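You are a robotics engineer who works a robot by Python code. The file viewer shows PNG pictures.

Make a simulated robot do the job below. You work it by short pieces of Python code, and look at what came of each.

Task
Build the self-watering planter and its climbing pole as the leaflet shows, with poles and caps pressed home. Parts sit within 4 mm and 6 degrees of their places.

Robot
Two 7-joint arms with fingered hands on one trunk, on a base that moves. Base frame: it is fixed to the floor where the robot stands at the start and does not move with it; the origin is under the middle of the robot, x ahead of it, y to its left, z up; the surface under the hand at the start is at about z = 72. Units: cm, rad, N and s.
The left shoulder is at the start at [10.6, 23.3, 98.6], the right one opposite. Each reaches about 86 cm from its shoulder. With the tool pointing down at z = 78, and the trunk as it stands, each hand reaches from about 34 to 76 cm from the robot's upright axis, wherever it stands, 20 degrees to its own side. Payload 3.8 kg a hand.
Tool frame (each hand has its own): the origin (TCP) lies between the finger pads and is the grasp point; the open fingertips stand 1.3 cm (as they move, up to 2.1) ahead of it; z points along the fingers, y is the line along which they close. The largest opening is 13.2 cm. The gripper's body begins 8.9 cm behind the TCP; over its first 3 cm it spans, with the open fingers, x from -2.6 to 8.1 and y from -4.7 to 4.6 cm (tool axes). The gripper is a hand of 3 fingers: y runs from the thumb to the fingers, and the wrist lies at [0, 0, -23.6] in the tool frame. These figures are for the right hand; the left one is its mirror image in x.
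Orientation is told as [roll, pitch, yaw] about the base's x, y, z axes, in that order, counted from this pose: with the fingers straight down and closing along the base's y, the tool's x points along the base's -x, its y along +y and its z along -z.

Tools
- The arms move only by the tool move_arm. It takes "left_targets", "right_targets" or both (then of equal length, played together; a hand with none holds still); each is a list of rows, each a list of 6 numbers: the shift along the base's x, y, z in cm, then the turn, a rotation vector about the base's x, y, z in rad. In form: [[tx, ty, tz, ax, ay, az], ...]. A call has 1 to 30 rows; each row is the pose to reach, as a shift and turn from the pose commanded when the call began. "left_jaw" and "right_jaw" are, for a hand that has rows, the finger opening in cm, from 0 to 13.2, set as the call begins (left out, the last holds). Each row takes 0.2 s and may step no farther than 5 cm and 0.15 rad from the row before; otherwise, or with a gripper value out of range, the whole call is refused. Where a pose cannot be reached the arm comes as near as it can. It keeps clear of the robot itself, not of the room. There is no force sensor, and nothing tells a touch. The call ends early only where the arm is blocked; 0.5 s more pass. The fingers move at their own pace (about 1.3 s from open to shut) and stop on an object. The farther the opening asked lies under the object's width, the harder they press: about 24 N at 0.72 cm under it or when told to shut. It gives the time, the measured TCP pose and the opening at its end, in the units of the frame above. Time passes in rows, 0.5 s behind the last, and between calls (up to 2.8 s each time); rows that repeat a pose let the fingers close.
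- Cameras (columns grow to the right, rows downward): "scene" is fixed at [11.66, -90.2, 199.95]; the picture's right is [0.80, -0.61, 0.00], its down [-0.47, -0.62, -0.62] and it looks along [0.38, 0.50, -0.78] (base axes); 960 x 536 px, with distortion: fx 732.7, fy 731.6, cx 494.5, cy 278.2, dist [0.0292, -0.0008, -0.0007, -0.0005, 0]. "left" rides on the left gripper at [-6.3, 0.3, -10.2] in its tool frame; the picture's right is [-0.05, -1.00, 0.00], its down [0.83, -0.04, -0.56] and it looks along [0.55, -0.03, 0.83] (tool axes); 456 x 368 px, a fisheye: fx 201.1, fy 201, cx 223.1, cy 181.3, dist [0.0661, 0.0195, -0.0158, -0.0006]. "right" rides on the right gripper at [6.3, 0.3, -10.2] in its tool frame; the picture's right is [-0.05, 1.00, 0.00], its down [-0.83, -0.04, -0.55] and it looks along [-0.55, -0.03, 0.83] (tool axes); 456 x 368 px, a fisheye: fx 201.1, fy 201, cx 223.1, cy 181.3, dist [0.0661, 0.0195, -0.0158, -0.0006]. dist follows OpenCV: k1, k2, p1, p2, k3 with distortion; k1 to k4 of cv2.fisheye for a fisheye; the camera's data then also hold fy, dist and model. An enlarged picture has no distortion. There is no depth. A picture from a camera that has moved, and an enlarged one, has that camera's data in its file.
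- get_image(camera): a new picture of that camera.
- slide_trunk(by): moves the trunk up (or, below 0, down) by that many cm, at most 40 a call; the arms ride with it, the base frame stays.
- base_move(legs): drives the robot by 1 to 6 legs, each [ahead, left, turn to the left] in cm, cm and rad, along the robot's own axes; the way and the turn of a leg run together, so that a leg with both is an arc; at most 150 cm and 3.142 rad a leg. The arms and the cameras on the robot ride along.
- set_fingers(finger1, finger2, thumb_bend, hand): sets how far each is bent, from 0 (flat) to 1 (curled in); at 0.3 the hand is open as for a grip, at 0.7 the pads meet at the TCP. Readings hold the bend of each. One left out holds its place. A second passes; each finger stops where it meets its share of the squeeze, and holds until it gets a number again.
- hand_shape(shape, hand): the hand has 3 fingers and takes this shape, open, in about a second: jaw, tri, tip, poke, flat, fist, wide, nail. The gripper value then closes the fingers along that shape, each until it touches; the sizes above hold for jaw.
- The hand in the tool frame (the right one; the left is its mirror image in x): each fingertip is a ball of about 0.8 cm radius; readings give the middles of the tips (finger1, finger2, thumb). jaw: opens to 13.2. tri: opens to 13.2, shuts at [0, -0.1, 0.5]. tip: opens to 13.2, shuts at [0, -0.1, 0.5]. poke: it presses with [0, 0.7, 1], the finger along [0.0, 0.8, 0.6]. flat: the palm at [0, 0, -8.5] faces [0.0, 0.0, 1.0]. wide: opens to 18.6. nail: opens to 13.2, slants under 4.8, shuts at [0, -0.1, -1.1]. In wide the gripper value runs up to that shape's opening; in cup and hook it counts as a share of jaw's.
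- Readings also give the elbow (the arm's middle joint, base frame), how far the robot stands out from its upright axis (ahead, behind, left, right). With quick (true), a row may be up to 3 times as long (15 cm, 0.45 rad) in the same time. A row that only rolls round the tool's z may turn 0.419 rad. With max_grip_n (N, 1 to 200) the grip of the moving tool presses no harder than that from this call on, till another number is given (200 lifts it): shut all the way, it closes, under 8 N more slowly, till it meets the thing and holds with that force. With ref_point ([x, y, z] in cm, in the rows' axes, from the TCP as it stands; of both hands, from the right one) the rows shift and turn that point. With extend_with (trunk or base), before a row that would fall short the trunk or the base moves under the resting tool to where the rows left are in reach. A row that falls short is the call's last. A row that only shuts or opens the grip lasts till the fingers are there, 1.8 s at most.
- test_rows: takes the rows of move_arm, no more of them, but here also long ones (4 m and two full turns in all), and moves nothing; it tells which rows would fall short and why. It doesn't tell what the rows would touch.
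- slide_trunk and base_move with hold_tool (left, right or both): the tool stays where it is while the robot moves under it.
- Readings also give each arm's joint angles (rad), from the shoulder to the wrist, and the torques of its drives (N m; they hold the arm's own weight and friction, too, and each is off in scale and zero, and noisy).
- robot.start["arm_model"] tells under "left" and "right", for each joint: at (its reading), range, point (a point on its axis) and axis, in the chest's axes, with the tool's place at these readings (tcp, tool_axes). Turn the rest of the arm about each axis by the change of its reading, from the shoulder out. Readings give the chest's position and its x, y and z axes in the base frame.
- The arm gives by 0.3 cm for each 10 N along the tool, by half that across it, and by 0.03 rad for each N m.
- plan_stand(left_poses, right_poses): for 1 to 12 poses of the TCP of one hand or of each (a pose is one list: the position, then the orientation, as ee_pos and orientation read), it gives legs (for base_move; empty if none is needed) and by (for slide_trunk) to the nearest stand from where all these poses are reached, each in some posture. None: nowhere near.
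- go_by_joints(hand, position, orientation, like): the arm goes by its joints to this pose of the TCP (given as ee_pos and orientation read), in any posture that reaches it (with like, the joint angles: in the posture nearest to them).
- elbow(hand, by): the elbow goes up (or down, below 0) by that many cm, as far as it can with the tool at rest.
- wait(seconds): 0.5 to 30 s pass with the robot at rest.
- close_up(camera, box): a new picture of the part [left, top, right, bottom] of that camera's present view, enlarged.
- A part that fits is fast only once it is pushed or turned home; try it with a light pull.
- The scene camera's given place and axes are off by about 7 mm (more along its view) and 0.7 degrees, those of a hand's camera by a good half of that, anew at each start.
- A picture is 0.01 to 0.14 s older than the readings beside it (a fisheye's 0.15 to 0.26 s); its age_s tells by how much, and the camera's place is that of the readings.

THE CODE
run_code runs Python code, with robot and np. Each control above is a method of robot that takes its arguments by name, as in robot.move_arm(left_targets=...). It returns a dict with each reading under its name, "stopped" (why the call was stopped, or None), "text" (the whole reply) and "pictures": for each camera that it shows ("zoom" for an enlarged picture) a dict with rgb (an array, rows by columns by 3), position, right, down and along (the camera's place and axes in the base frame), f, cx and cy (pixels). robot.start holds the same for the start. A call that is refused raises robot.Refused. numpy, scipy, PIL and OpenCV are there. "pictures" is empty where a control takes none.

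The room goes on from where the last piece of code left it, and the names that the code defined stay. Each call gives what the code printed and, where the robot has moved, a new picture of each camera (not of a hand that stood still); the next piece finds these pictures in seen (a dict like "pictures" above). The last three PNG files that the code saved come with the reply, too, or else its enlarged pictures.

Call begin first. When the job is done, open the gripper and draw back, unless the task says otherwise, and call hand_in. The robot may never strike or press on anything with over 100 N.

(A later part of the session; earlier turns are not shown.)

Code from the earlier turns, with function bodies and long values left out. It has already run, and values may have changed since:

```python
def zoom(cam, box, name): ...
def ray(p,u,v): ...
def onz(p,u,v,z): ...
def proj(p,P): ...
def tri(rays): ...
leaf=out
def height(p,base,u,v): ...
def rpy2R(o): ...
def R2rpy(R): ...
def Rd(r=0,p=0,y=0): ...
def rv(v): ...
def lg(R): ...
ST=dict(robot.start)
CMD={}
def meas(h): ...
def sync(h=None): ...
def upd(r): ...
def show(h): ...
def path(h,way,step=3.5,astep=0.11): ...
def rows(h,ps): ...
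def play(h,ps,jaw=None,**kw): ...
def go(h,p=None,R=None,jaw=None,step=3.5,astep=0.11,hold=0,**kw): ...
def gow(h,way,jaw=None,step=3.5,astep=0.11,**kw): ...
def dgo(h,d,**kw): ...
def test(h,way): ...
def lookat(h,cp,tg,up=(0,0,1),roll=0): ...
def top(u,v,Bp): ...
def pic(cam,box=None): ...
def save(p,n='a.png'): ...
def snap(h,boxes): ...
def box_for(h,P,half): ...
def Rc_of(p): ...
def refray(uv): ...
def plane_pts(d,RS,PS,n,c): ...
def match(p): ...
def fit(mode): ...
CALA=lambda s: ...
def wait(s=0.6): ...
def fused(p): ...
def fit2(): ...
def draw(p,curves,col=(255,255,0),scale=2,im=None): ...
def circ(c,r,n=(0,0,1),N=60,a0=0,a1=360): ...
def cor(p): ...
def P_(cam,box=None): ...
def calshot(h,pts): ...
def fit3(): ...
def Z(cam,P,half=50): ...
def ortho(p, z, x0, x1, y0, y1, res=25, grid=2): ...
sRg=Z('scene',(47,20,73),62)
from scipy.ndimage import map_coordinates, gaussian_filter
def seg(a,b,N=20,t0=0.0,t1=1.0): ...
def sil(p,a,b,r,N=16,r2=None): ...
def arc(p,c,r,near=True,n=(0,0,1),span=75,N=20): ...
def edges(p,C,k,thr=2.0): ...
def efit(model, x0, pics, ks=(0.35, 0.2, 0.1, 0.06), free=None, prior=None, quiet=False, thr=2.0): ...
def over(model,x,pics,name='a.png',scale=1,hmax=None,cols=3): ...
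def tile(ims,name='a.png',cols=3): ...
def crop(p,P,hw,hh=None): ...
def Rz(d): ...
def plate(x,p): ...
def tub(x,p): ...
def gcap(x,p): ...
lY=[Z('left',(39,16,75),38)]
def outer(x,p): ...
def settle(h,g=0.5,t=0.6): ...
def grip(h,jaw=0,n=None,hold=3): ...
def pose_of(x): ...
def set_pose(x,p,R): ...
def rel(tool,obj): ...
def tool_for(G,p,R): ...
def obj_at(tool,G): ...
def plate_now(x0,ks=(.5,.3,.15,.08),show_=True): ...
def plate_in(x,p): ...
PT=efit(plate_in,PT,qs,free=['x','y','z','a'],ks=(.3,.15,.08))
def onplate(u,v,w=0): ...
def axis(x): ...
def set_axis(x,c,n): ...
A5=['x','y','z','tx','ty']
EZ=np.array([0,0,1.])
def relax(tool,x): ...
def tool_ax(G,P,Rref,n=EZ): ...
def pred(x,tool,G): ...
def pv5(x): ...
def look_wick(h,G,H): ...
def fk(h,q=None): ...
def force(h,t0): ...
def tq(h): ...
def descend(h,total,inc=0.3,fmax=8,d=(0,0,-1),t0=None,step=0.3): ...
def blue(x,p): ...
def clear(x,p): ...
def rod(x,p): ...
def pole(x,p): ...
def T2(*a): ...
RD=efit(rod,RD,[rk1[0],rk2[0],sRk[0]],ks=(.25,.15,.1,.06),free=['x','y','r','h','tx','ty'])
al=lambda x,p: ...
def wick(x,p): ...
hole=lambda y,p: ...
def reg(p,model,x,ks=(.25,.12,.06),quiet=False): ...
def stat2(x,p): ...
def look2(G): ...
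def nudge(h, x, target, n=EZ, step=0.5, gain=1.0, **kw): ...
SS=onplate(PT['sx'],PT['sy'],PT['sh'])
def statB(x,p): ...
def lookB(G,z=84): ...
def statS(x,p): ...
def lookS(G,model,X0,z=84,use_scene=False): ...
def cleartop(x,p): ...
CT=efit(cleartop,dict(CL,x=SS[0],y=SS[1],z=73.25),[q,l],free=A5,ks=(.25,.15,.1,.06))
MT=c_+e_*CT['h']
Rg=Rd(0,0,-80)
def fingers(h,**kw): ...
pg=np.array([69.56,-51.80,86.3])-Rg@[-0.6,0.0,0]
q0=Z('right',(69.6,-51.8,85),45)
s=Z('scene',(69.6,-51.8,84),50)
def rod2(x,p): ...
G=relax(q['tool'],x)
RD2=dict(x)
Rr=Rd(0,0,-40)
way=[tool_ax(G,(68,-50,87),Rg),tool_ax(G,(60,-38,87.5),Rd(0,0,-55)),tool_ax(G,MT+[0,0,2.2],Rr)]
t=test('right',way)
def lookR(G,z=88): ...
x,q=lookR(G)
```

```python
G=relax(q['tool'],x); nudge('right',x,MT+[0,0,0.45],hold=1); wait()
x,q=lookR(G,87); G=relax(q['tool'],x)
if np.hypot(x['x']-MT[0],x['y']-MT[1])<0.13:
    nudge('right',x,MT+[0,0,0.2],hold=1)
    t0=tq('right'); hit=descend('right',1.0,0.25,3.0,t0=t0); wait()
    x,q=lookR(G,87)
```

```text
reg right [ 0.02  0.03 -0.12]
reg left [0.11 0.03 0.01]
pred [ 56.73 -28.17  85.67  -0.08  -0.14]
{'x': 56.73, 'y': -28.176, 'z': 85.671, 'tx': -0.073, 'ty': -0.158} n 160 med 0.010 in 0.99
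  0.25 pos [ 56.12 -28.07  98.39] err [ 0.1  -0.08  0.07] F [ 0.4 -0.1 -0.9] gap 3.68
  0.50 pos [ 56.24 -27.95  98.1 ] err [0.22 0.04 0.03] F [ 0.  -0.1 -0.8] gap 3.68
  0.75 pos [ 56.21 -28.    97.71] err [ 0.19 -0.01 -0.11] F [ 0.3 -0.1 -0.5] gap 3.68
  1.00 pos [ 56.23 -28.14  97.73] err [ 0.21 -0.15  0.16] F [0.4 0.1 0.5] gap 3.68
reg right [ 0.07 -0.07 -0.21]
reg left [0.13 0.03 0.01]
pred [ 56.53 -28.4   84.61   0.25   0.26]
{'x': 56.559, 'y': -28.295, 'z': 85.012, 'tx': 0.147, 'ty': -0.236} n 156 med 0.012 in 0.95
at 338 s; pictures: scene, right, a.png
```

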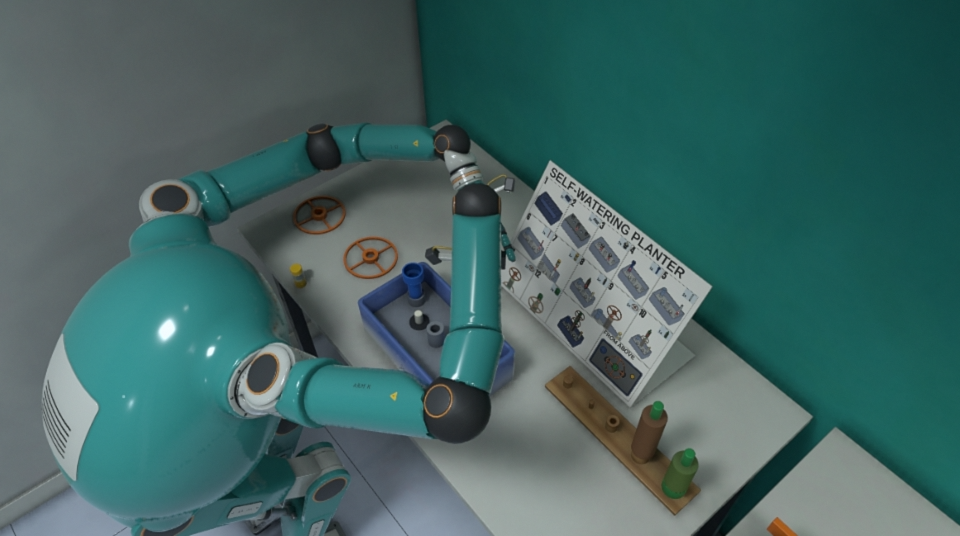

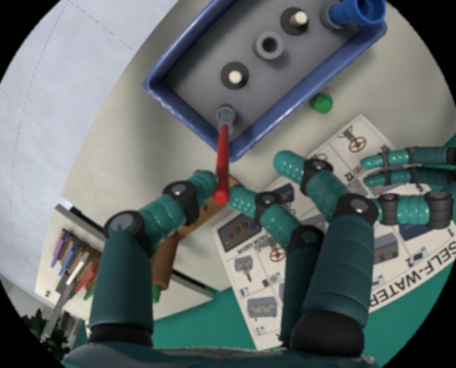

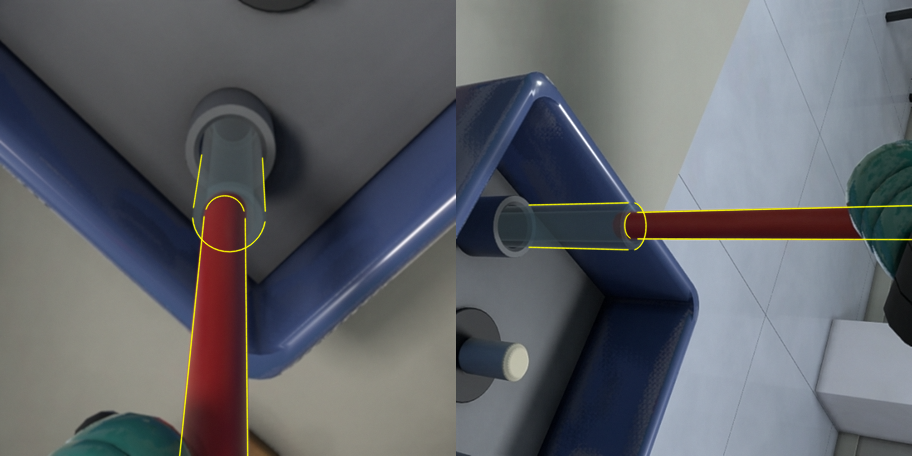

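```python
dgo('right',(0.03,0.06,-0.4),hold=1)
hit=descend('right',9.0,1.0,3.5,t0=t0,step=.4)
if not hit:
    t0=tq('right'); hit=descend('right',2.0,0.25,2.5,t0=t0)
wait(); P=np.array([MT[0],MT[1],83]); q=Z('right',P,50); l=Z('left',P,45); tile([q,l]); print(pv5(pred(RD2,q['tool'],G)))
```

```text
1.00 pos [ 56.23 -27.86  96.16] err [ 0.18  0.07 -0.01] F [ 0.3  0.1 -0.8] gap 3.68
  2.00 pos [ 56.22 -27.87  95.3 ] err [0.17 0.06 0.13] F [ 0.2  0.  -0.8] gap 3.68
  3.00 pos [ 56.23 -27.89  94.19] err [0.18 0.04 0.02] F [ 0.4  0.1 -1. ] gap 3.68
  4.00 pos [ 56.23 -27.71  93.19] err [0.18 0.22 0.02] F [ 0.4  0.3 -1.3] gap 3.68
  5.00 pos [ 56.2  -27.83  92.26] err [0.15 0.1  0.09] F [ 0.5  0.1 -0.5] gap 3.68
  6.00 pos [ 56.19 -27.89  91.26] err [0.14 0.04 0.09] F [ 0.7  0.  -1.5] gap 3.68
  7.00 pos [ 56.28 -27.81  90.18] err [0.23 0.12 0.01] F [ 0.6  0.3 -1.8] gap 3.68
  8.00 pos [ 56.14 -27.98  89.22] err [ 0.09 -0.05  0.05] F [ 0.8  0.5 -1.4] gap 3.68
  9.00 pos [ 56.21 -27.9   88.11] err [ 0.16  0.03 -0.06] F [ 0.7  0.7 -1.7] gap 3.68
  0.25 pos [ 56.14 -27.98  87.86] err [ 0.09 -0.05 -0.06] F [-0.  -0.7  0.9] gap 3.68
  0.50 pos [ 56.13 -27.92  87.66] err [ 0.08  0.01 -0.01] F [-0.3 -0.5  0.7] gap 3.68
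  0.75 pos [ 56.24 -27.88  87.33] err [ 0.19  0.05 -0.09] F [ 0.  -0.4  0.6] gap 3.68
  1.00 pos [ 56.28 -27.81  87.01] err [ 0.23  0.12 -0.16] F [-0.3 -0.5  0.7] gap 3.68
  1.25 pos [ 56.2  -27.71  86.91] err [ 0.15  0.22 -0.01] F [ 0.3 -0.3  0.2] gap 3.68
  1.50 pos [ 56.26 -27.9   86.69] err [0.21 0.03 0.02] F [-0.2 -0.4  0.6] gap 3.68
  1.75 pos [ 55.95 -27.85  86.52] err [-0.1   0.08  0.1 ] F [ 0.7 -0.2  0.4] gap 3.68
  2.00 pos [ 56.14 -27.8   86.46] err [0.09 0.13 0.29] F [ 0.4 -0.1  5.2] gap 3.68
[ 56.62 -28.19  73.13   0.09   0.28]
at 352 s; pictures: scene, right, a.png
```

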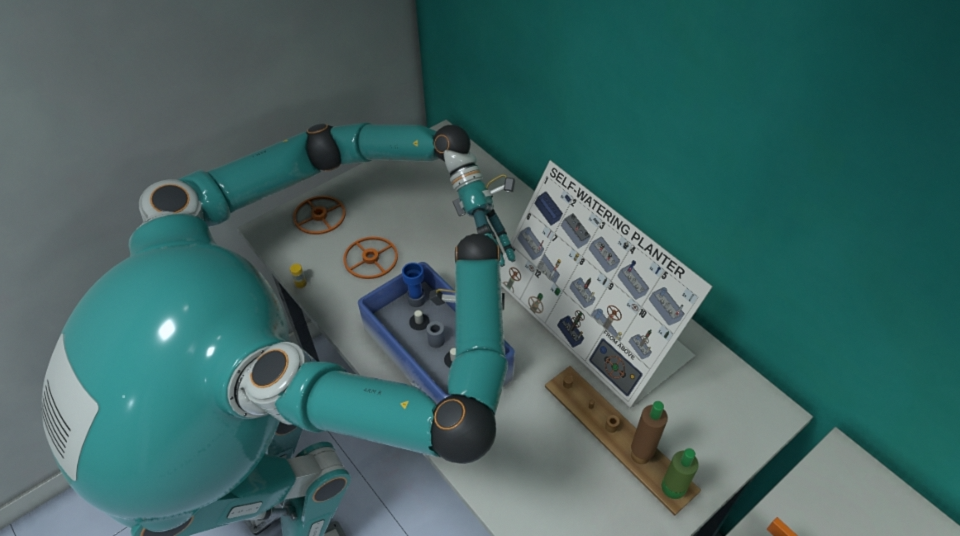

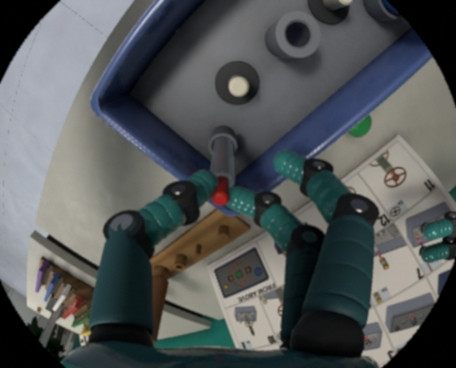

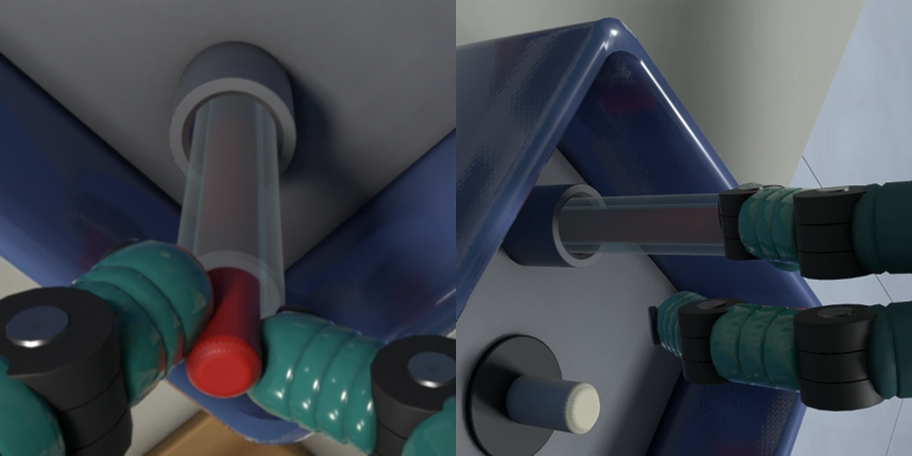

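```python
dgo('right',(0,0,0.3),step=.3)
fingers('right',finger2=0.58,thumb_bend=0.58)
dgo('right',(0,0,5),step=1.0); go('right',jaw=6); c=settle('right')
P=np.array([SS[0],SS[1],83])
q=reg(Z('right',P,50),statS,PT); l=reg(Z('left',P,45),statS,PT)
def tuberod(x,p):
    c,e=axis(x)
    return sil(p,c+e*6.6,c+e*(x['h']-.2),x['r'],24)
def rodtop(x,p):
    c,e=axis(x)
    return sil(p,c+e*12.3,c+e*(x['h']-.3),x['r'],12)+[arc(p,c+e*(x['h']-.05),x['r']-.02,False,e)]
CT=efit(tuberod,CT,[q,l],free=['x','y','tx','ty'],ks=(.25,.15,.1,.06)); c_,e_=axis(CT); MT=c_+e_*CT['h']; print('mouth',MT)
RT=efit(rodtop,dict(RD2,x=MT[0],y=MT[1],z=73.25,tx=0,ty=0),[q,l],free=['x','y','z'],ks=(.25,.15,.1,.06))
def ycap(x,p):
    c,e=axis(x)
    return [circ(c+e*x['h'],x['r']-.03,e),arc(p,c,x['r'],True,e)]+sil(p,c+e*.2,c+e*(x['h']-.2),x['r'],30)
print(onz(sRg,*proj(sRg,(39,16,74.5))[0],74.5))
YC=efit(ycap,dict(x=39.0,y=16.3,z=72.0,h=5.4,r=1.25),[lY[0],sRg],free=['x','y','h','r'],ks=(.6,.4,.2,.1,.06))
tile([draw(p,tuberod(CT,p)+rodtop(RT,p),scale=1) for p in (q,l)]+[draw(crop(p,(39,16.2,75),114),ycap(YC,p)) for p in (lY[0],sRg)],cols=4)
print(test('left',[((60,5,97),Rd(0,-10,0)),((YC['x'],YC['y'],88),Rd(0,0,0)),((YC['x'],YC['y'],77),Rd(0,0,0))]))
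```

```text
tips [[1.16, 4.11, 0.47], [-1.22, 2.57, 0.53], [0.0, -2.54, 0.38]] [0.5, 0.59, 0.6] 5.28
settle right [ 56.07 -27.9   91.39] [ -0.76   0.48 -40.02] err [ 0.02  0.04 -0.09] [-0.02  0.02  0.  ] gap 6.01
reg right [-0.05  0.06 -0.03]
reg left [ 0.   -0.08 -0.06]
{'x': 56.742, 'y': -28.236, 'tx': -0.526, 'ty': 0.219} n 98 med 0.004 in 0.99
mouth [ 56.63 -28.19  85.2 ]
{'x': 56.689, 'y': -28.23, 'z': 73.399} n 91 med 0.018 in 0.99
[39.  16.  74.5]
{'x': 39.47, 'y': 15.753, 'h': 5.41, 'r': 1.251} n 278 med 0.021 in 0.73
left hand would fall short: row 2, 3 (row 2: joint 4 at its end (1 is at the shoulder); short by 3.1 cm and 0.017 rad; the last pose is in reach with the trunk moved by -15.0 cm; with extend_with the robot looks for a place from which the rows are in reach)
left fingertips at the last pose, as now bent (base frame): [[40.7, 20.9, 76.4], [38.3, 21.1, 76.4], [39.5, 10.3, 76.5]]
at 356 s; pictures: scene, right, a.png
```

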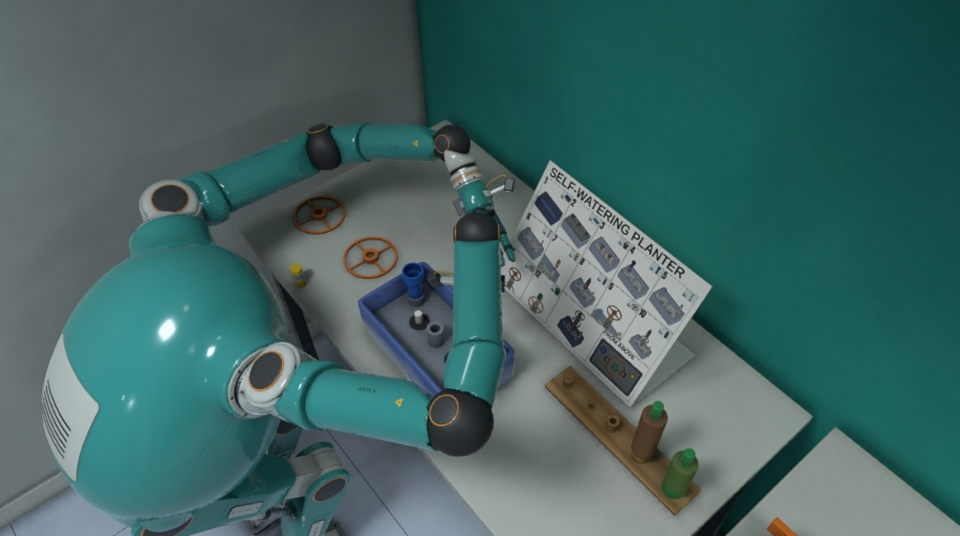

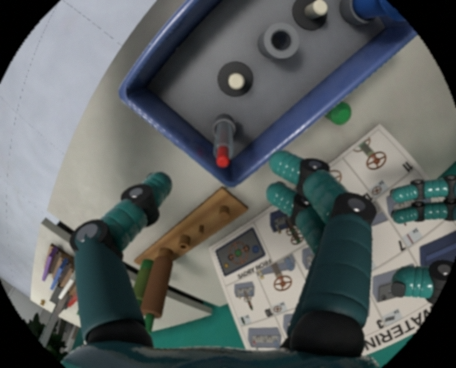

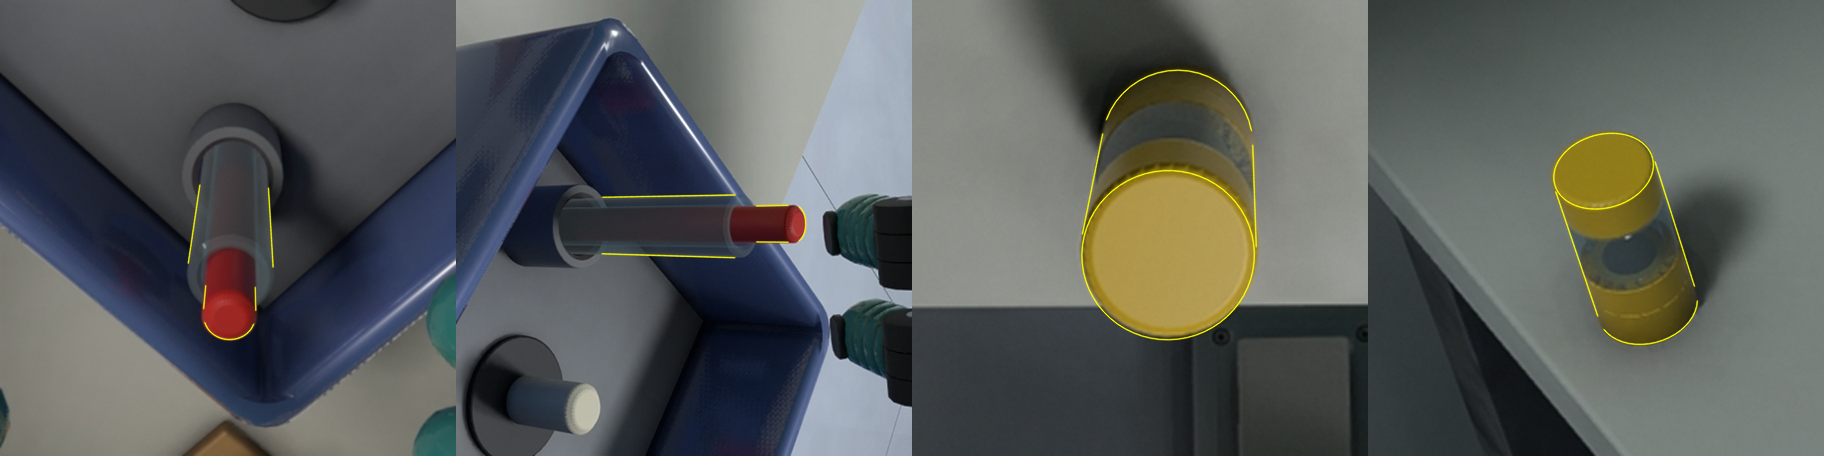

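```python
gow('right',[((56,-30,98),None),((50,-48,100),Rd(0,-15,0))],jaw=10)
gow('left',[((68,-8,98),None),((60,12,97),Rd(0,-10,0))],jaw=5)
def drive(legs):
    upd(robot.base_move(legs=legs)); wait(0.8)
    for h in ('left','right'): CMD[h]=P_(h)['tool']
    print('base',ST['robot x, y, heading'],ST['chest position'],CMD['left'][0],CMD['right'][0])
drive([[-9,0,0]])
Rg=Rd(0,0,0); pg=np.array([YC['x'],YC['y'],76.8])-Rg@[0,0.2,0]
t=test('left',[(pg+[0,0,8],Rg),(pg,Rg)]); print(t[:300]); assert 'every row' in t
go('left',pg+[0,0,8],Rg); settle('left'); go('left',pg+[0,0,3],Rg,step=1.5); settle('left'); show('left')
YC.update(tx=0,ty=0)
q=Z('left',(39.5,15.75,75.5),45); s=Z('scene',(39.5,15.75,76),45)
YC=efit(ycap,YC,[q,s,lY[0]],free=['x','y','h','r'],ks=(.2,.1,.06)); efit(ycap,YC,[q],free=['x','y'],ks=(.2,.1,.06))
tile([draw(q,ycap(YC,q),scale=1),draw(crop(s,(39.5,15.75,76),114),[])])
```

```text
base [3.18, 0.32, 0.0] [9.04, -0.05, 98.03] [51.05 11.93 96.99] [ 40.91 -47.96 100.06]
every row is in reach
left fingertips at the last pose, as now bent (base frame): [[40.7, 18.9, 76.3], [38.3, 18.9, 76.3], [39.5, 12.2, 76.4]]
settle left [39.48 15.64 84.85] [ 0.1  -0.11 -0.01] err [0.01 0.09 0.05] [ 0.1  -0.11 -0.01] gap 4.95
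settle left [39.45 15.5  79.73] [ 0.09 -0.14 -0.09] err [-0.02 -0.05 -0.07] [ 0.09 -0.14 -0.09] gap 4.95
left pos [39.42 15.51 79.7 ] rpy [ 0.11 -0.11 -0.11] err [-0.04 -0.02 -0.07] [ 0.07 -0.05 -0.07] gap 4.95 q [2.103, 1.33, -1.255, 2.433, -1.37, 1.518, 0.016]
{'x': 39.473, 'y': 15.742, 'h': 5.319, 'r': 1.254} n 344 med 0.017 in 0.80
{'x': 39.548, 'y': 15.649} n 123 med 0.022 in 0.76
at 368 s; pictures: scene, right, left, a.png
```

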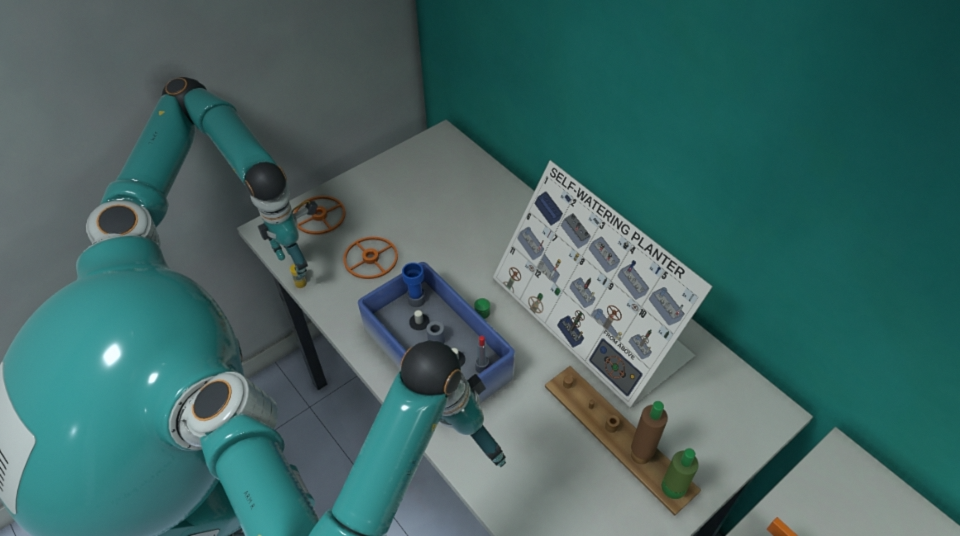

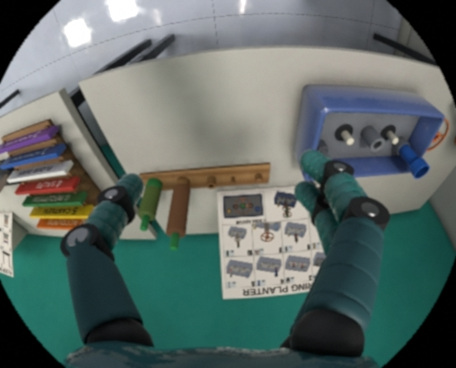

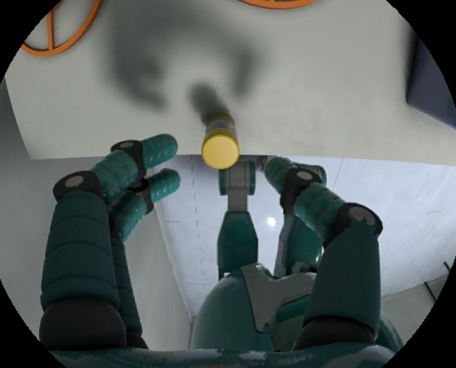

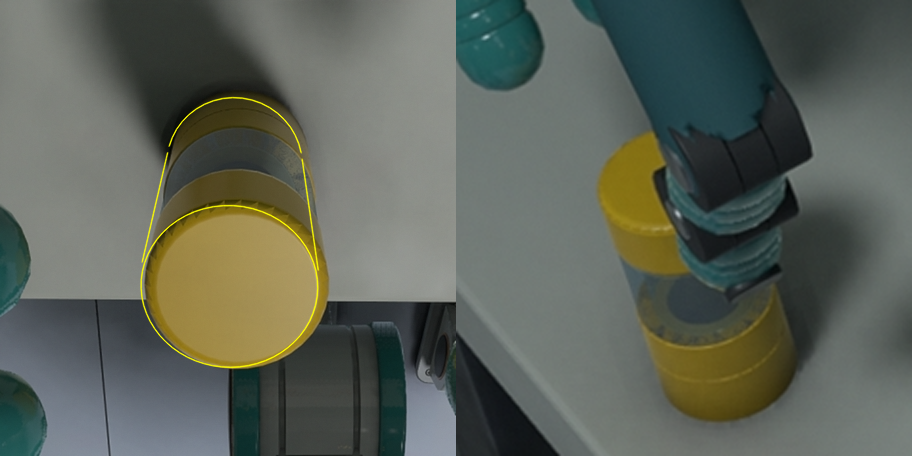

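```python
Sc=P_('scene'); print('wall foot',onz(Sc,232,384,0),onz(Sc,295,349,0),'elbow',ST['left_elbow'],ST['stands out'])
pg=np.array([39.52,15.69,76.9])-Rg@[0,0.22,0]
go('left',pg,Rg,step=1,jaw=4.2); settle('left',g=.3)
grip('left',0,n=16)
dgo('left',(0,0,4),step=0.8); c=settle('left')
P=(39.5,15.7,79)
q=Z('left',P,50); s=Z('scene',P,45)
def ycap(x,p):
    c,e=axis(x)
    return [arc(p,c+e*(x['h']-.08),x['r']-.02,False,e,span=85,N=30),arc(p,c+e*.05,x['r']-.02,True,e),arc(p,c+e*x['h1'],x['r'],True,e,span=50),arc(p,c+e*x['h2'],x['r'],True,e,span=50)]+sil(p,c+e*.2,c+e*(x['h']-.2),x['r'],30)
YC.update(h1=2.1,h2=3.9,h=5.35)
x=efit(ycap,dict(YC,z=76),[q,s],free=A5+['h1','h2','h'],ks=(.4,.2,.1,.06)); G=relax(q['tool'],x); print(G); YC=dict(x)
tile([draw(q,ycap(x,q),scale=1),draw(crop(s,P,114),ycap(x,s))])
```

```text
wall foot [19.06 52.64  0.  ] [40.63 52.46  0.  ] elbow [36.78, 45.65, 104.34] [44.9, 29.4, 51.8, 61.6]
settle left [39.44 15.47 76.92] [-0.25  0.34 -0.05] err [-0.08 -0.    0.02] [-0.25  0.34 -0.05] gap 4.17
grip 1.55 [[-1.16, 1.61, 0.52], [1.23, 1.51, 0.52], [0.0, -1.69, 0.45]] [0.65, 0.66, 0.65]
settle left [39.46 15.5  80.96] [-0.3   0.29 -0.05] err [-0.04  0.03  0.05] [-0.23  0.19 -0.03] gap 1.54
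{'x': 39.384, 'y': 15.652, 'z': 75.92, 'tx': 0.783, 'ty': 0.652, 'h1': 2.295, 'h2': 3.595, 'h': 5.673} n 229 med 0.014 in 0.82
(array([0.05, 0.17, 5.04]), array([-0.01,  0.01, -1.  ]))
at 374 s; pictures: scene, left, a.png
```

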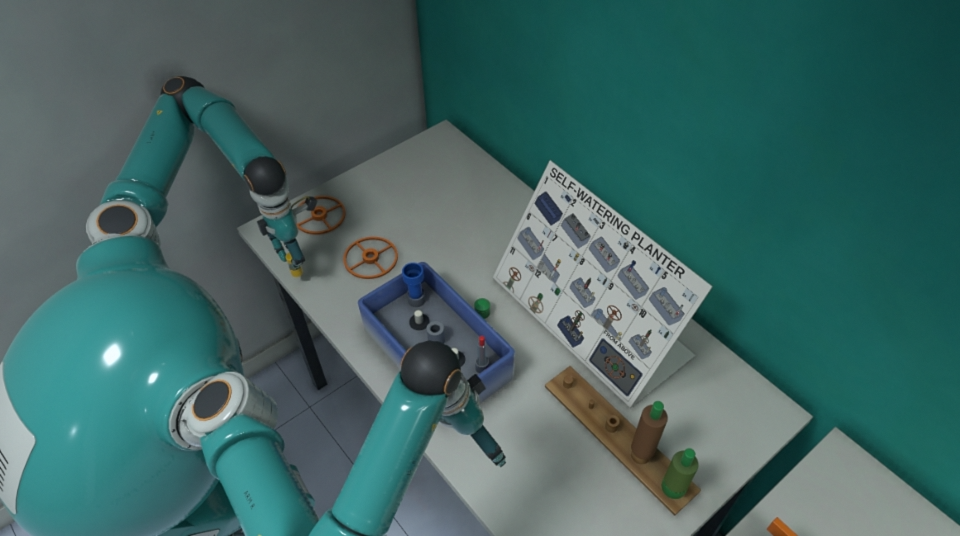

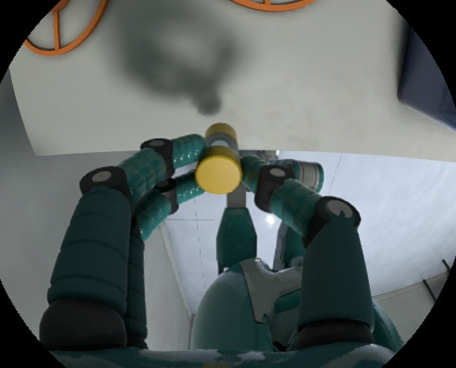

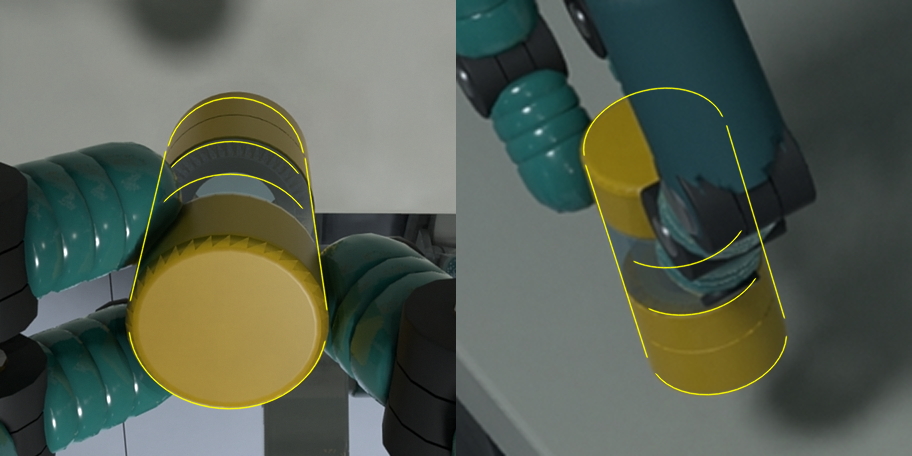

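```python
go('left',(42,9,84),None,step=1.5); print(ST['left_elbow'],ST['stands out'])
go('left',(44,5,96),None,step=2); print(ST['left_elbow'],ST['stands out'])
go('right',(41,-42,101),Rd(0,-15,0))
drive([[9,-12,0]]); print(ST['left_elbow'],ST['stands out'])
for cp in [(46,-48,101),(52,-50,101),(42,-44,101)]:
  for roll in (180,140,220):
    p,R=lookat('right',np.array(cp),MT+[0,0,0],roll=roll); print(cp,roll,p,np.degrees(R2rpy(R)),'wrist',p-23.6*R[:,2],test('right',[(p,R)])[:120].replace('\n',' '))
save(leaf[1330:1850,1080:1540].repeat(2,0).repeat(2,1))
```

```text
[41.18, 38.8, 105.78] [47.7, 29.3, 45.2, 61.6]
[41.57, 33.95, 111.33] [49.6, 29.4, 40.2, 61.6]
base [12.42, -12.25, 0.007] [18.0, -12.05, 98.11] [52.95 -6.95 95.86] [ 50.15 -53.86 100.95]
[50.4, 22.11, 111.41] [49.6, 29.4, 40.2, 61.8]
(46, -48, 101) 180 [ 50.62 -39.46  93.72] [ -1.15 -21.15  64.96] wrist [ 46.59 -46.97 115.72] every row is in reach right fingertips at the last pose, as now bent (base frame): [[45.0, -37.8, 92.8], [45.9, -35.8, 9
(46, -48, 101) 140 [ 50.86 -39.51  93.81] [-32.96 -10.05  97.41] wrist [ 38.57 -44.59 113.3 ] right hand would fall short: row 1 (row 1: joint 2, 4 at its end (1 is at the shoulder); short by 0.6 cm and 0.052 rad; 
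(46, -48, 101) 220 [ 50.42 -39.31  93.77] [ 31.92 -13.24  31.27] wrist [ 52.98 -52.35 113.27] every row is in reach right fingertips at the last pose, as now bent (base frame): [[46.2, -35.8, 96.1], [48.2, -34.5, 9
(52, -50, 101) 180 [ 54.05 -40.53  93.68] [ -1.14 -20.92  81.19] wrist [ 52.29 -48.79 115.72] every row is in reach right fingertips at the last pose, as now bent (base frame): [[48.2, -40.5, 92.7], [48.5, -38.3, 9
(52, -50, 101) 140 [ 54.28 -40.52  93.77] [-32.83  -9.87 113.62] wrist [ 43.92 -48.76 113.31] every row is in reach right fingertips at the last pose, as now bent (base frame): [[50.3, -42.9, 90.1], [49.3, -40.7, 9
(52, -50, 101) 220 [ 53.81 -40.44  93.73] [ 31.8  -13.05  47.52] wrist [ 59.93 -52.18 113.27] every row is in reach right fingertips at the last pose, as now bent (base frame): [[48.8, -38.2, 96.1], [50.4, -36.5, 9
(42, -44, 101) 180 [ 48.52 -37.    93.52] [ -1.09 -19.99  50.38] wrist [ 43.03 -42.93 115.7 ] every row is in reach right fingertips at the last pose, as now bent (base frame): [[43.5, -34.0, 92.6], [44.9, -32.2, 9
(42, -44, 101) 140 [ 48.74 -37.11  93.61] [-32.27  -9.11  82.73] wrist [ 35.84 -38.65 113.31] right hand would fall short: row 1 (row 1: joint 2, 4 at its end (1 is at the shoulder); short by 4.6 cm and 0.349 rad; 
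(42, -44, 101) 220 [ 48.37 -36.81  93.58] [ 31.32 -12.24  16.84] wrist [ 47.83 -49.79 113.28] every row is in reach right fingertips at the last pose, as now bent (base frame): [[45.2, -32.3, 95.9], [47.4, -31.6, 9
at 381 s; pictures: scene, right, left, a.png
```

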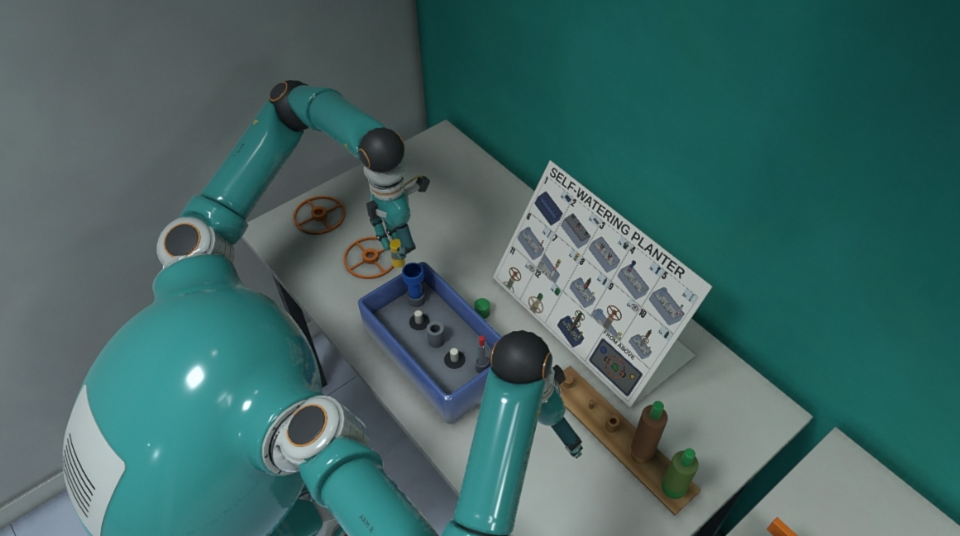

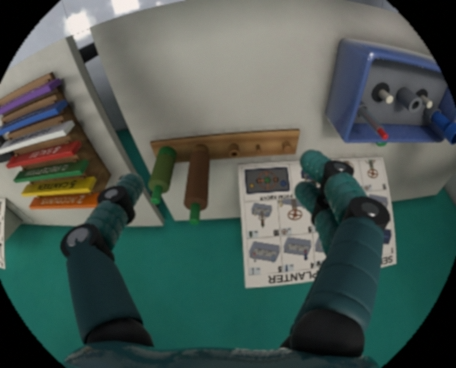

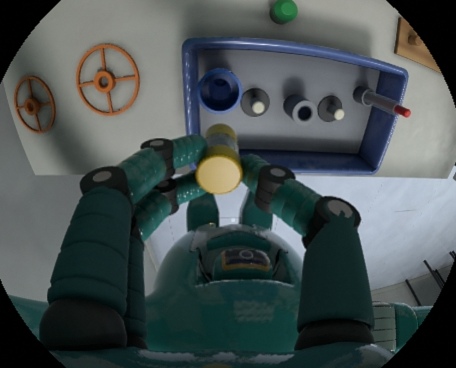

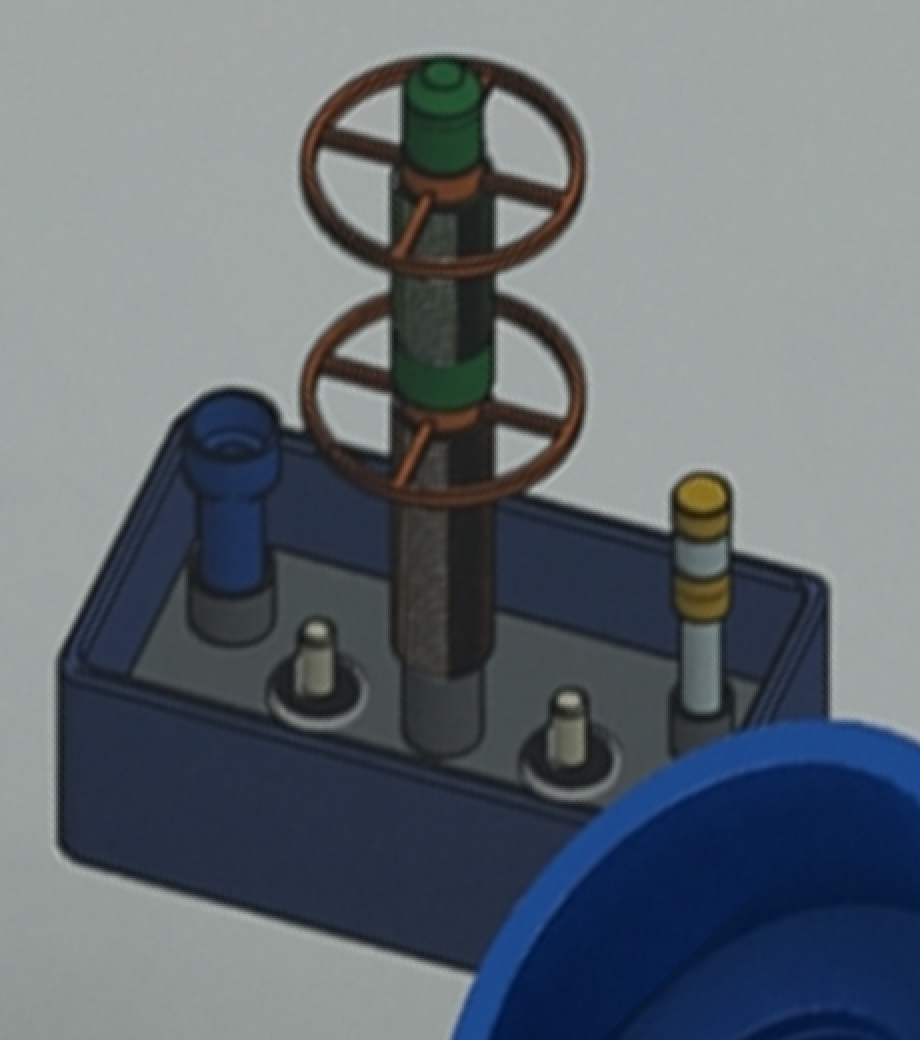

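```python
p,R=lookat('right',np.array((54,-53,99)),MT+[0,0,1],roll=180); t=test('right',[(p,R)]); print(p,np.degrees(R2rpy(R)),t[:100]); assert 'every row' in t
go('right',p,R,jaw=9); settle('right')
Rr=Rd(0,0,0)
way=[tool_ax(G,(56,-20,91),Rr),tool_ax(G,MT+[0,0,5.5],Rr),tool_ax(G,MT+[0,0,2.8],Rr)]; t=test('left',way); print(t[:100]); assert 'every row' in t
gow('left',way[:2],step=2.5); settle('left'); go('left',*way[2],step=1); settle('left'); show('left')
def statT(x,p):
    d=np.array([x[k]-PT[k] for k in 'xyz']); C=plate(x,p)
    y=dict(CT,x=CT['x']+d[0],y=CT['y']+d[1],z=CT['z']+d[2]); c,e=axis(y)
    return [arc(p,SS+d,x['sr'],True,span=120,N=40)]+sil(p,c+e*6.6,c+e*10.3,y['r'],24)
def lookY(G,free=A5):
    P=MT+[0,0,1.5]
    q=reg(Z('left',P,62),statT,PT); l=reg(Z('right',P,55),statT,PT); ps=[q,l]
    x0=pred(YC,q['tool'],G); print('pred',pv5(x0))
    x=efit(ycap,x0,ps,free=free,ks=(.3,.2,.1,.06))
    tile([draw(p,ycap(x,p)+statT(PT,p),scale=1) for p in ps]); return x,q
YC.update(h=5.5,h1=2.2,h2=4.0)
x,q=lookY(G,A5+['h','h1','h2']); print(MT)
```

```text
[ 55.16 -42.44  93.13] [ -1.66 -29.07  87.35] every row is in reach
right fingertips at the last pose, as now bent (base frame): [[49.3, -42.9, 92
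settle right [ 55.14 -42.43  93.18] [ -1.36 -29.06  87.17] err [-0.01  0.01  0.05] [-0.    0.26 -0.03] gap 8.97
every row is in reach
left fingertips at the last pose, as now bent (base frame): [[57.7, -26.8, 92.
settle left [ 56.63 -28.49  95.69] [ 0.46 -0.34  0.13] err [-0.01 -0.1  -0.05] [0.1  0.16 0.13] gap 1.51
settle left [ 56.62 -28.58  92.99] [ 0.47 -0.39  0.15] err [-0.02 -0.18 -0.05] [0.11 0.11 0.16] gap 1.53
left pos [ 56.56 -28.58  92.98] rpy [ 0.46 -0.34  0.17] err [-0.07 -0.09 -0.03] [0.05 0.1  0.1 ] gap 1.53 q [2.548, 0.288, -1.255, 1.161, -1.271, 1.756, -0.098]
reg left [ 0.08 -0.11 -0.32]
reg right [ 0.16  0.93 -0.69]
pred [ 56.52 -28.25  88.27   0.1   -0.11]
{'x': 56.599, 'y': -28.281, 'z': 88.322, 'tx': 0.17, 'ty': 0.052, 'h': 5.703, 'h1': 2.374, 'h2': 3.9} n 260 med 0.011 in 0.88
[ 56.63 -28.19  85.2 ]
at 389 s; pictures: scene, right, left, a.png
```

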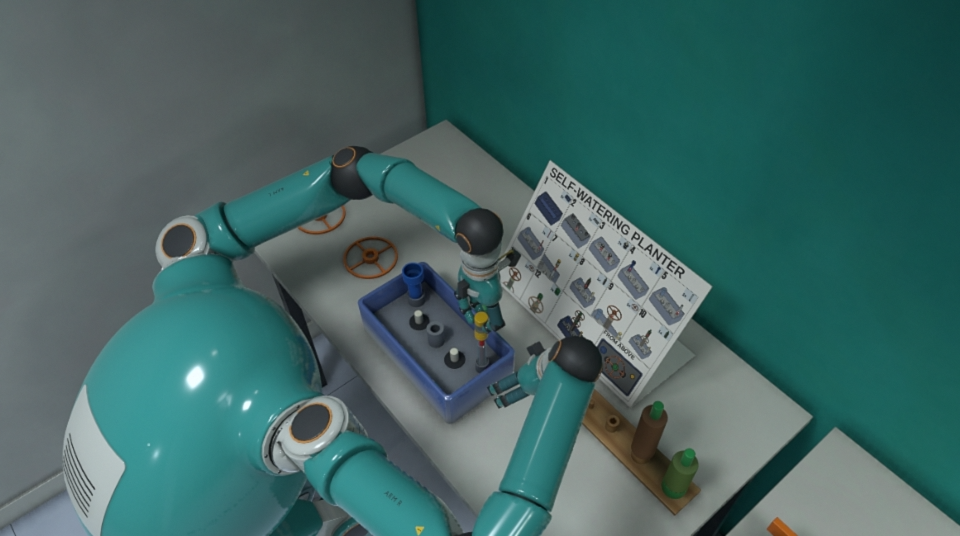

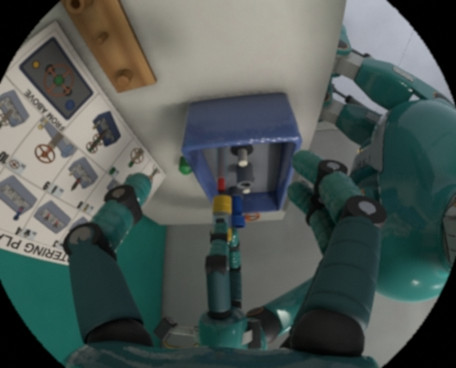

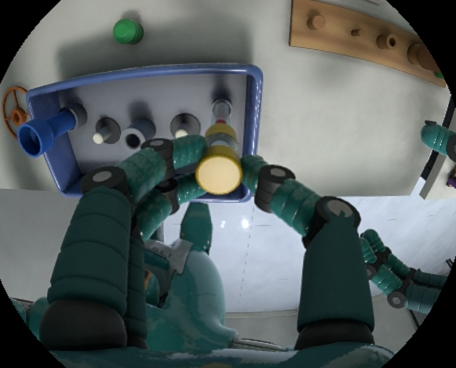

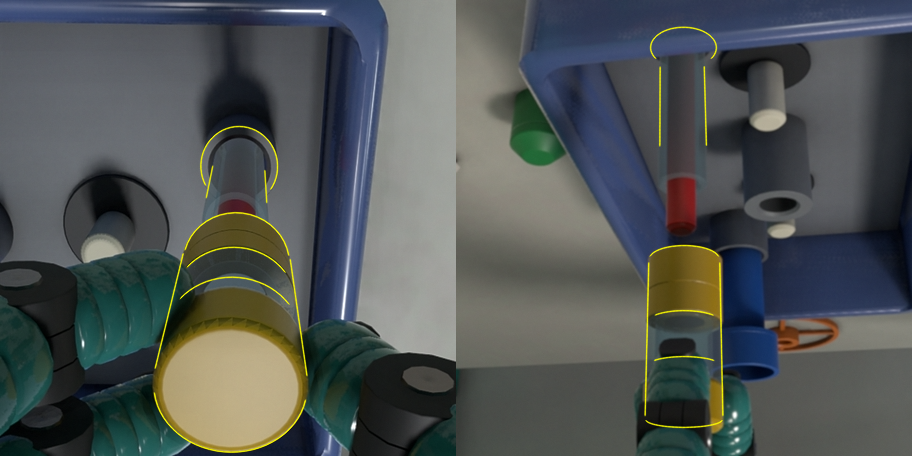

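```python
def lat(p,c,e,r,s0,s1,zref,tilt=True,ks=(.3,.15,.08,.05),N=30):
    # sideways place (along w) at height zref, and lean, of a cylinder seen in p
    v=p['position']-c; w=np.cross(EZ,v); w/=np.linalg.norm(w); sm=(s0+s1)/2
    def m(x,p):
        e2=e+w*x['t']/57.3; cm=c+e*sm+w*x['d']; return sil(p,cm+e2*(s0-sm),cm+e2*(s1-sm),x['r'],N)
    x=efit(m,dict(d=0,t=0,r=r),[p],free=['d','t','r'] if tilt else ['d','r'],ks=ks,quiet=True,prior=dict(r=.05))
    e2=e+w*x['t']/57.3; cm=c+e*sm+w*x['d']; P=cm+e2*(zref-cm[2])/e2[2]
    return dict(w=w,P=P,t=np.degrees(e2@w),r=x['r'],C=m(x,p))
def offs(ps,A,B,zref,name='a.png',tiltA=True):
    # A fixed, B held: each (c,e,r,s0,s1) or function of p; returns B-A in xy, lean of B, lean of A
    W=[];d=[];tb=[];ta=[];ims=[]
    for p in ps:
        a=lat(p,*(A(p) if callable(A) else A),zref,tilt=tiltA); b=lat(p,*(B(p) if callable(B) else B),zref); w=a['w']
        W.append(w[:2]); d.append((b['P']-a['P'])@w); tb.append(b['t']); ta.append(a['t'])
        print(' ',p['cam'],'w',w[:2],'off %.3f'%d[-1],'leanB %.2f leanA %.2f'%(b['t'],a['t']),'r %.2f %.2f'%(a['r'],b['r']))
        ims.append(draw(p,a['C']+b['C'],scale=1))
    tile(ims,name); W=np.array(W); f=lambda v:np.linalg.lstsq(W,np.array(v),rcond=None)[0]
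    o=f(d),f(tb),f(ta); print('offset',o[0],'leanB',o[1],'leanA',o[2]); return o
def fix(h,o,pivot,dz=0,lean=True,step=.5,hold=1):
    n=np.array([*np.tan(np.radians(o[1])),1.]) if lean else EZ; n=n/np.linalg.norm(n)
    x=set_axis({},np.array(pivot,float),n); return nudge(h,x,np.array(pivot)+[-o[0][0],-o[0][1],dz],step=step,hold=hold)
YC.update(h=5.55,h1=2.25,h2=3.9)
def lookY(G):
    P=MT+[0,0,1.5]; q=Z('left',P,62); l=Z('right',P,45)
    x0=pred(YC,q['tool'],G); print('pred',pv5(x0)); c,e=axis(x0); ct,et=axis(CT)
    A=lambda p:(ct,et,.89,7,min(11.5,c[2]-73.4-(2.6 if p['cam']=='left' else .5)))
    B=lambda p:(c,e,1.25,.3,3.0 if p['cam']=='left' else 3.8)
    return offs([q,l],A,B,85.2,tiltA=False),c
o,c=lookY(G)
fix('left',o,c,dz=87.4-c[2],lean=False); wait(); o,c=lookY(G)
```

```text
pred [ 56.6  -28.36  87.95   0.1   -0.11]
  left w [0.02 1.  ] off -0.166 leanB 0.57 leanA 0.21 r 0.92 1.23
  right w [ 0.99 -0.12] off 0.049 leanB 0.65 leanA -0.55 r 0.72 1.24
offset [ 0.03 -0.17] leanB [0.72 0.55] leanA [-0.53  0.22]
pred [ 56.45 -28.02  87.44   0.13  -0.14]
  left w [-0.04  1.  ] off 0.034 leanB 0.59 leanA 0.24 r 0.90 1.21
  right w [ 0.99 -0.12] off -0.019 leanB 0.57 leanA -0.55 r 0.72 1.25
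offset [-0.02  0.03] leanB [0.65 0.62] leanA [-0.53  0.22]
at 391 s; pictures: scene, left, a.png
```

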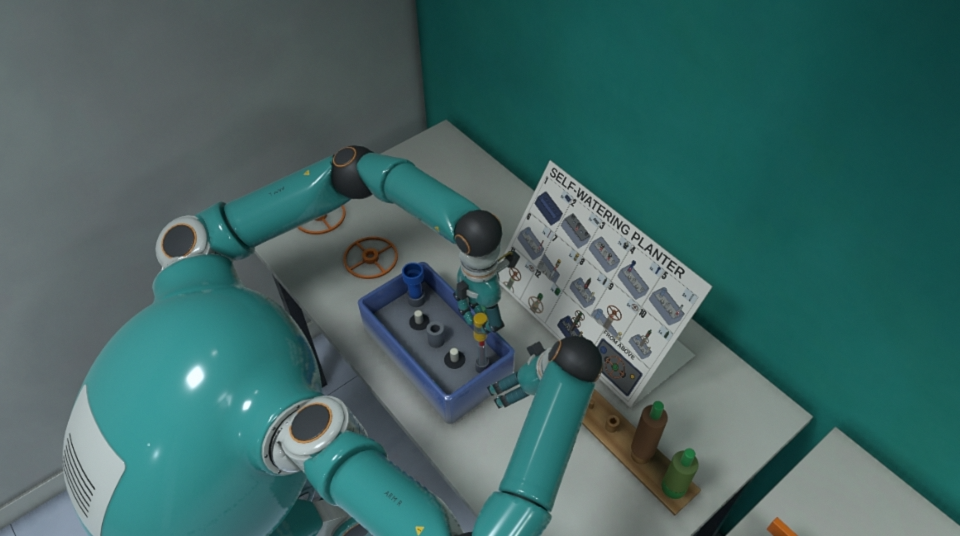

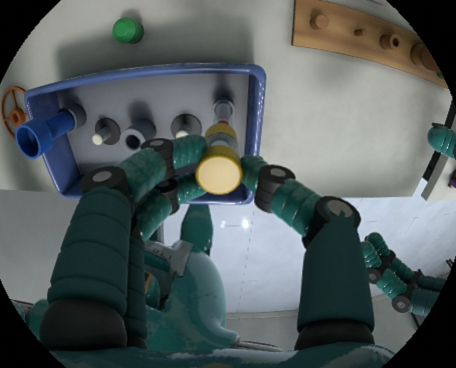

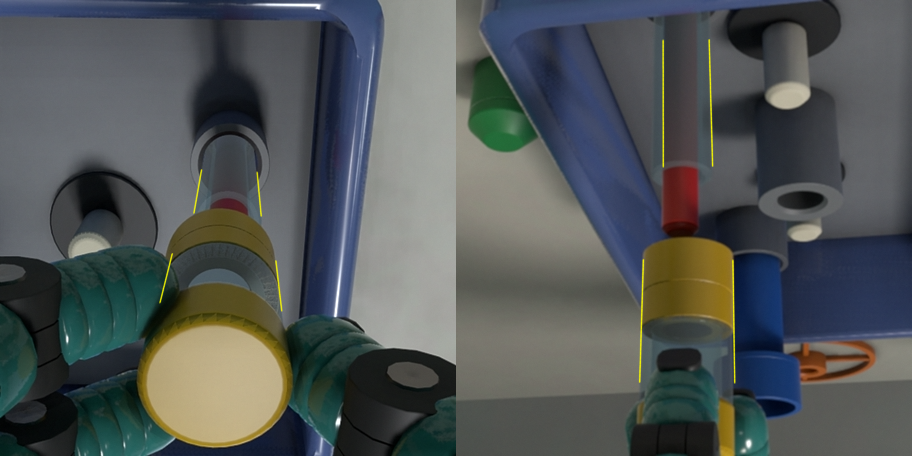

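```python
def lat(p,c,e,r,s0,s1,zref,tilt=True,ks=(.3,.15,.08,.05),N=30):
    v=p['position']-c; w=np.cross(EZ,v); w/=np.linalg.norm(w); sm=(s0+s1)/2
    def m(x,p):
        e2=e+w*x['t']/57.3; cm=c+e*sm+w*x['d']; return sil(p,cm+e2*(s0-sm),cm+e2*(s1-sm),x['r'],N)
    # start: the shift where both outlines are strongest
    edges(p,m(dict(d=0,t=0,r=r),p)[0],2); best=[]
    ds=np.arange(-.4,.401,.02); sc=p['f']/np.linalg.norm(v); h=1.2/sc
    for d in ds:
        g=[]
        for A_,B_ in zip(m(dict(d=d,t=0,r=r+h),p),m(dict(d=d,t=0,r=r-h),p)):
            ua,ub=proj(p,A_),proj(p,B_)
            g.append(np.median(np.sqrt(sum((map_coordinates(ch,ua.T[::-1],order=1,mode='nearest')-map_coordinates(ch,ub.T[::-1],order=1,mode='nearest'))**2 for ch in p['lab']))))
        best.append(g[0]*g[1])
    x=dict(d=float(ds[np.argmax(best)]),t=0,r=r)
    x=efit(m,x,[p],free=['d','t','r'] if tilt else ['d','r'],ks=(.08,.05),quiet=True,prior=dict(r=.05))
    e2=e+w*x['t']/57.3; cm=c+e*sm+w*x['d']; P=cm+e2*(zref-cm[2])/e2[2]
    return dict(w=w,P=P,t=np.degrees(e2@w),r=x['r'],C=m(x,p))
o,c=lookY(G)
fix('left',o,c,dz=-0.0); wait(); 
t0=tq('left'); descend('left',1.8,0.45,3,t0=t0); wait(); o,c=lookY(G)
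```

```text
pred [ 56.45 -28.02  87.44   0.13  -0.14]
  left w [-0.04  1.  ] off 0.097 leanB 0.06 leanA 0.24 r 0.90 1.24
  right w [ 0.99 -0.12] off -0.158 leanB 0.53 leanA -0.55 r 0.86 1.25
offset [-0.15  0.09] leanB [0.54 0.08] leanA [-0.53  0.22]
  0.45 pos [ 56.58 -28.35  92.08] err [-0.12  0.07  0.07] F [ 0.1  0.3 -0.4] gap 1.53
  0.90 pos [ 56.67 -28.32  91.59] err [-0.03  0.1   0.03] F [-0.7  0.6 -0.9] gap 1.53
  1.35 pos [ 56.6  -28.23  91.23] err [-0.1   0.19  0.12] F [-0.1  0.3 -0.8] gap 1.53
  1.80 pos [ 56.76 -28.39  90.62] err [ 0.06  0.03 -0.04] F [ 0.   0.2 -0.2] gap 1.53
pred [ 56.82 -28.13  85.62  -0.59   0.05]
  left w [-0.02  1.  ] off 0.070 leanB -0.28 leanA 0.23 r 0.91 1.25
  right w [ 0.99 -0.12] off 0.142 leanB 0.40 leanA -0.55 r 0.85 1.25
offset [0.15 0.07] leanB [ 0.37 -0.28] leanA [-0.53  0.22]
at 395 s; pictures: scene, left, a.png
```

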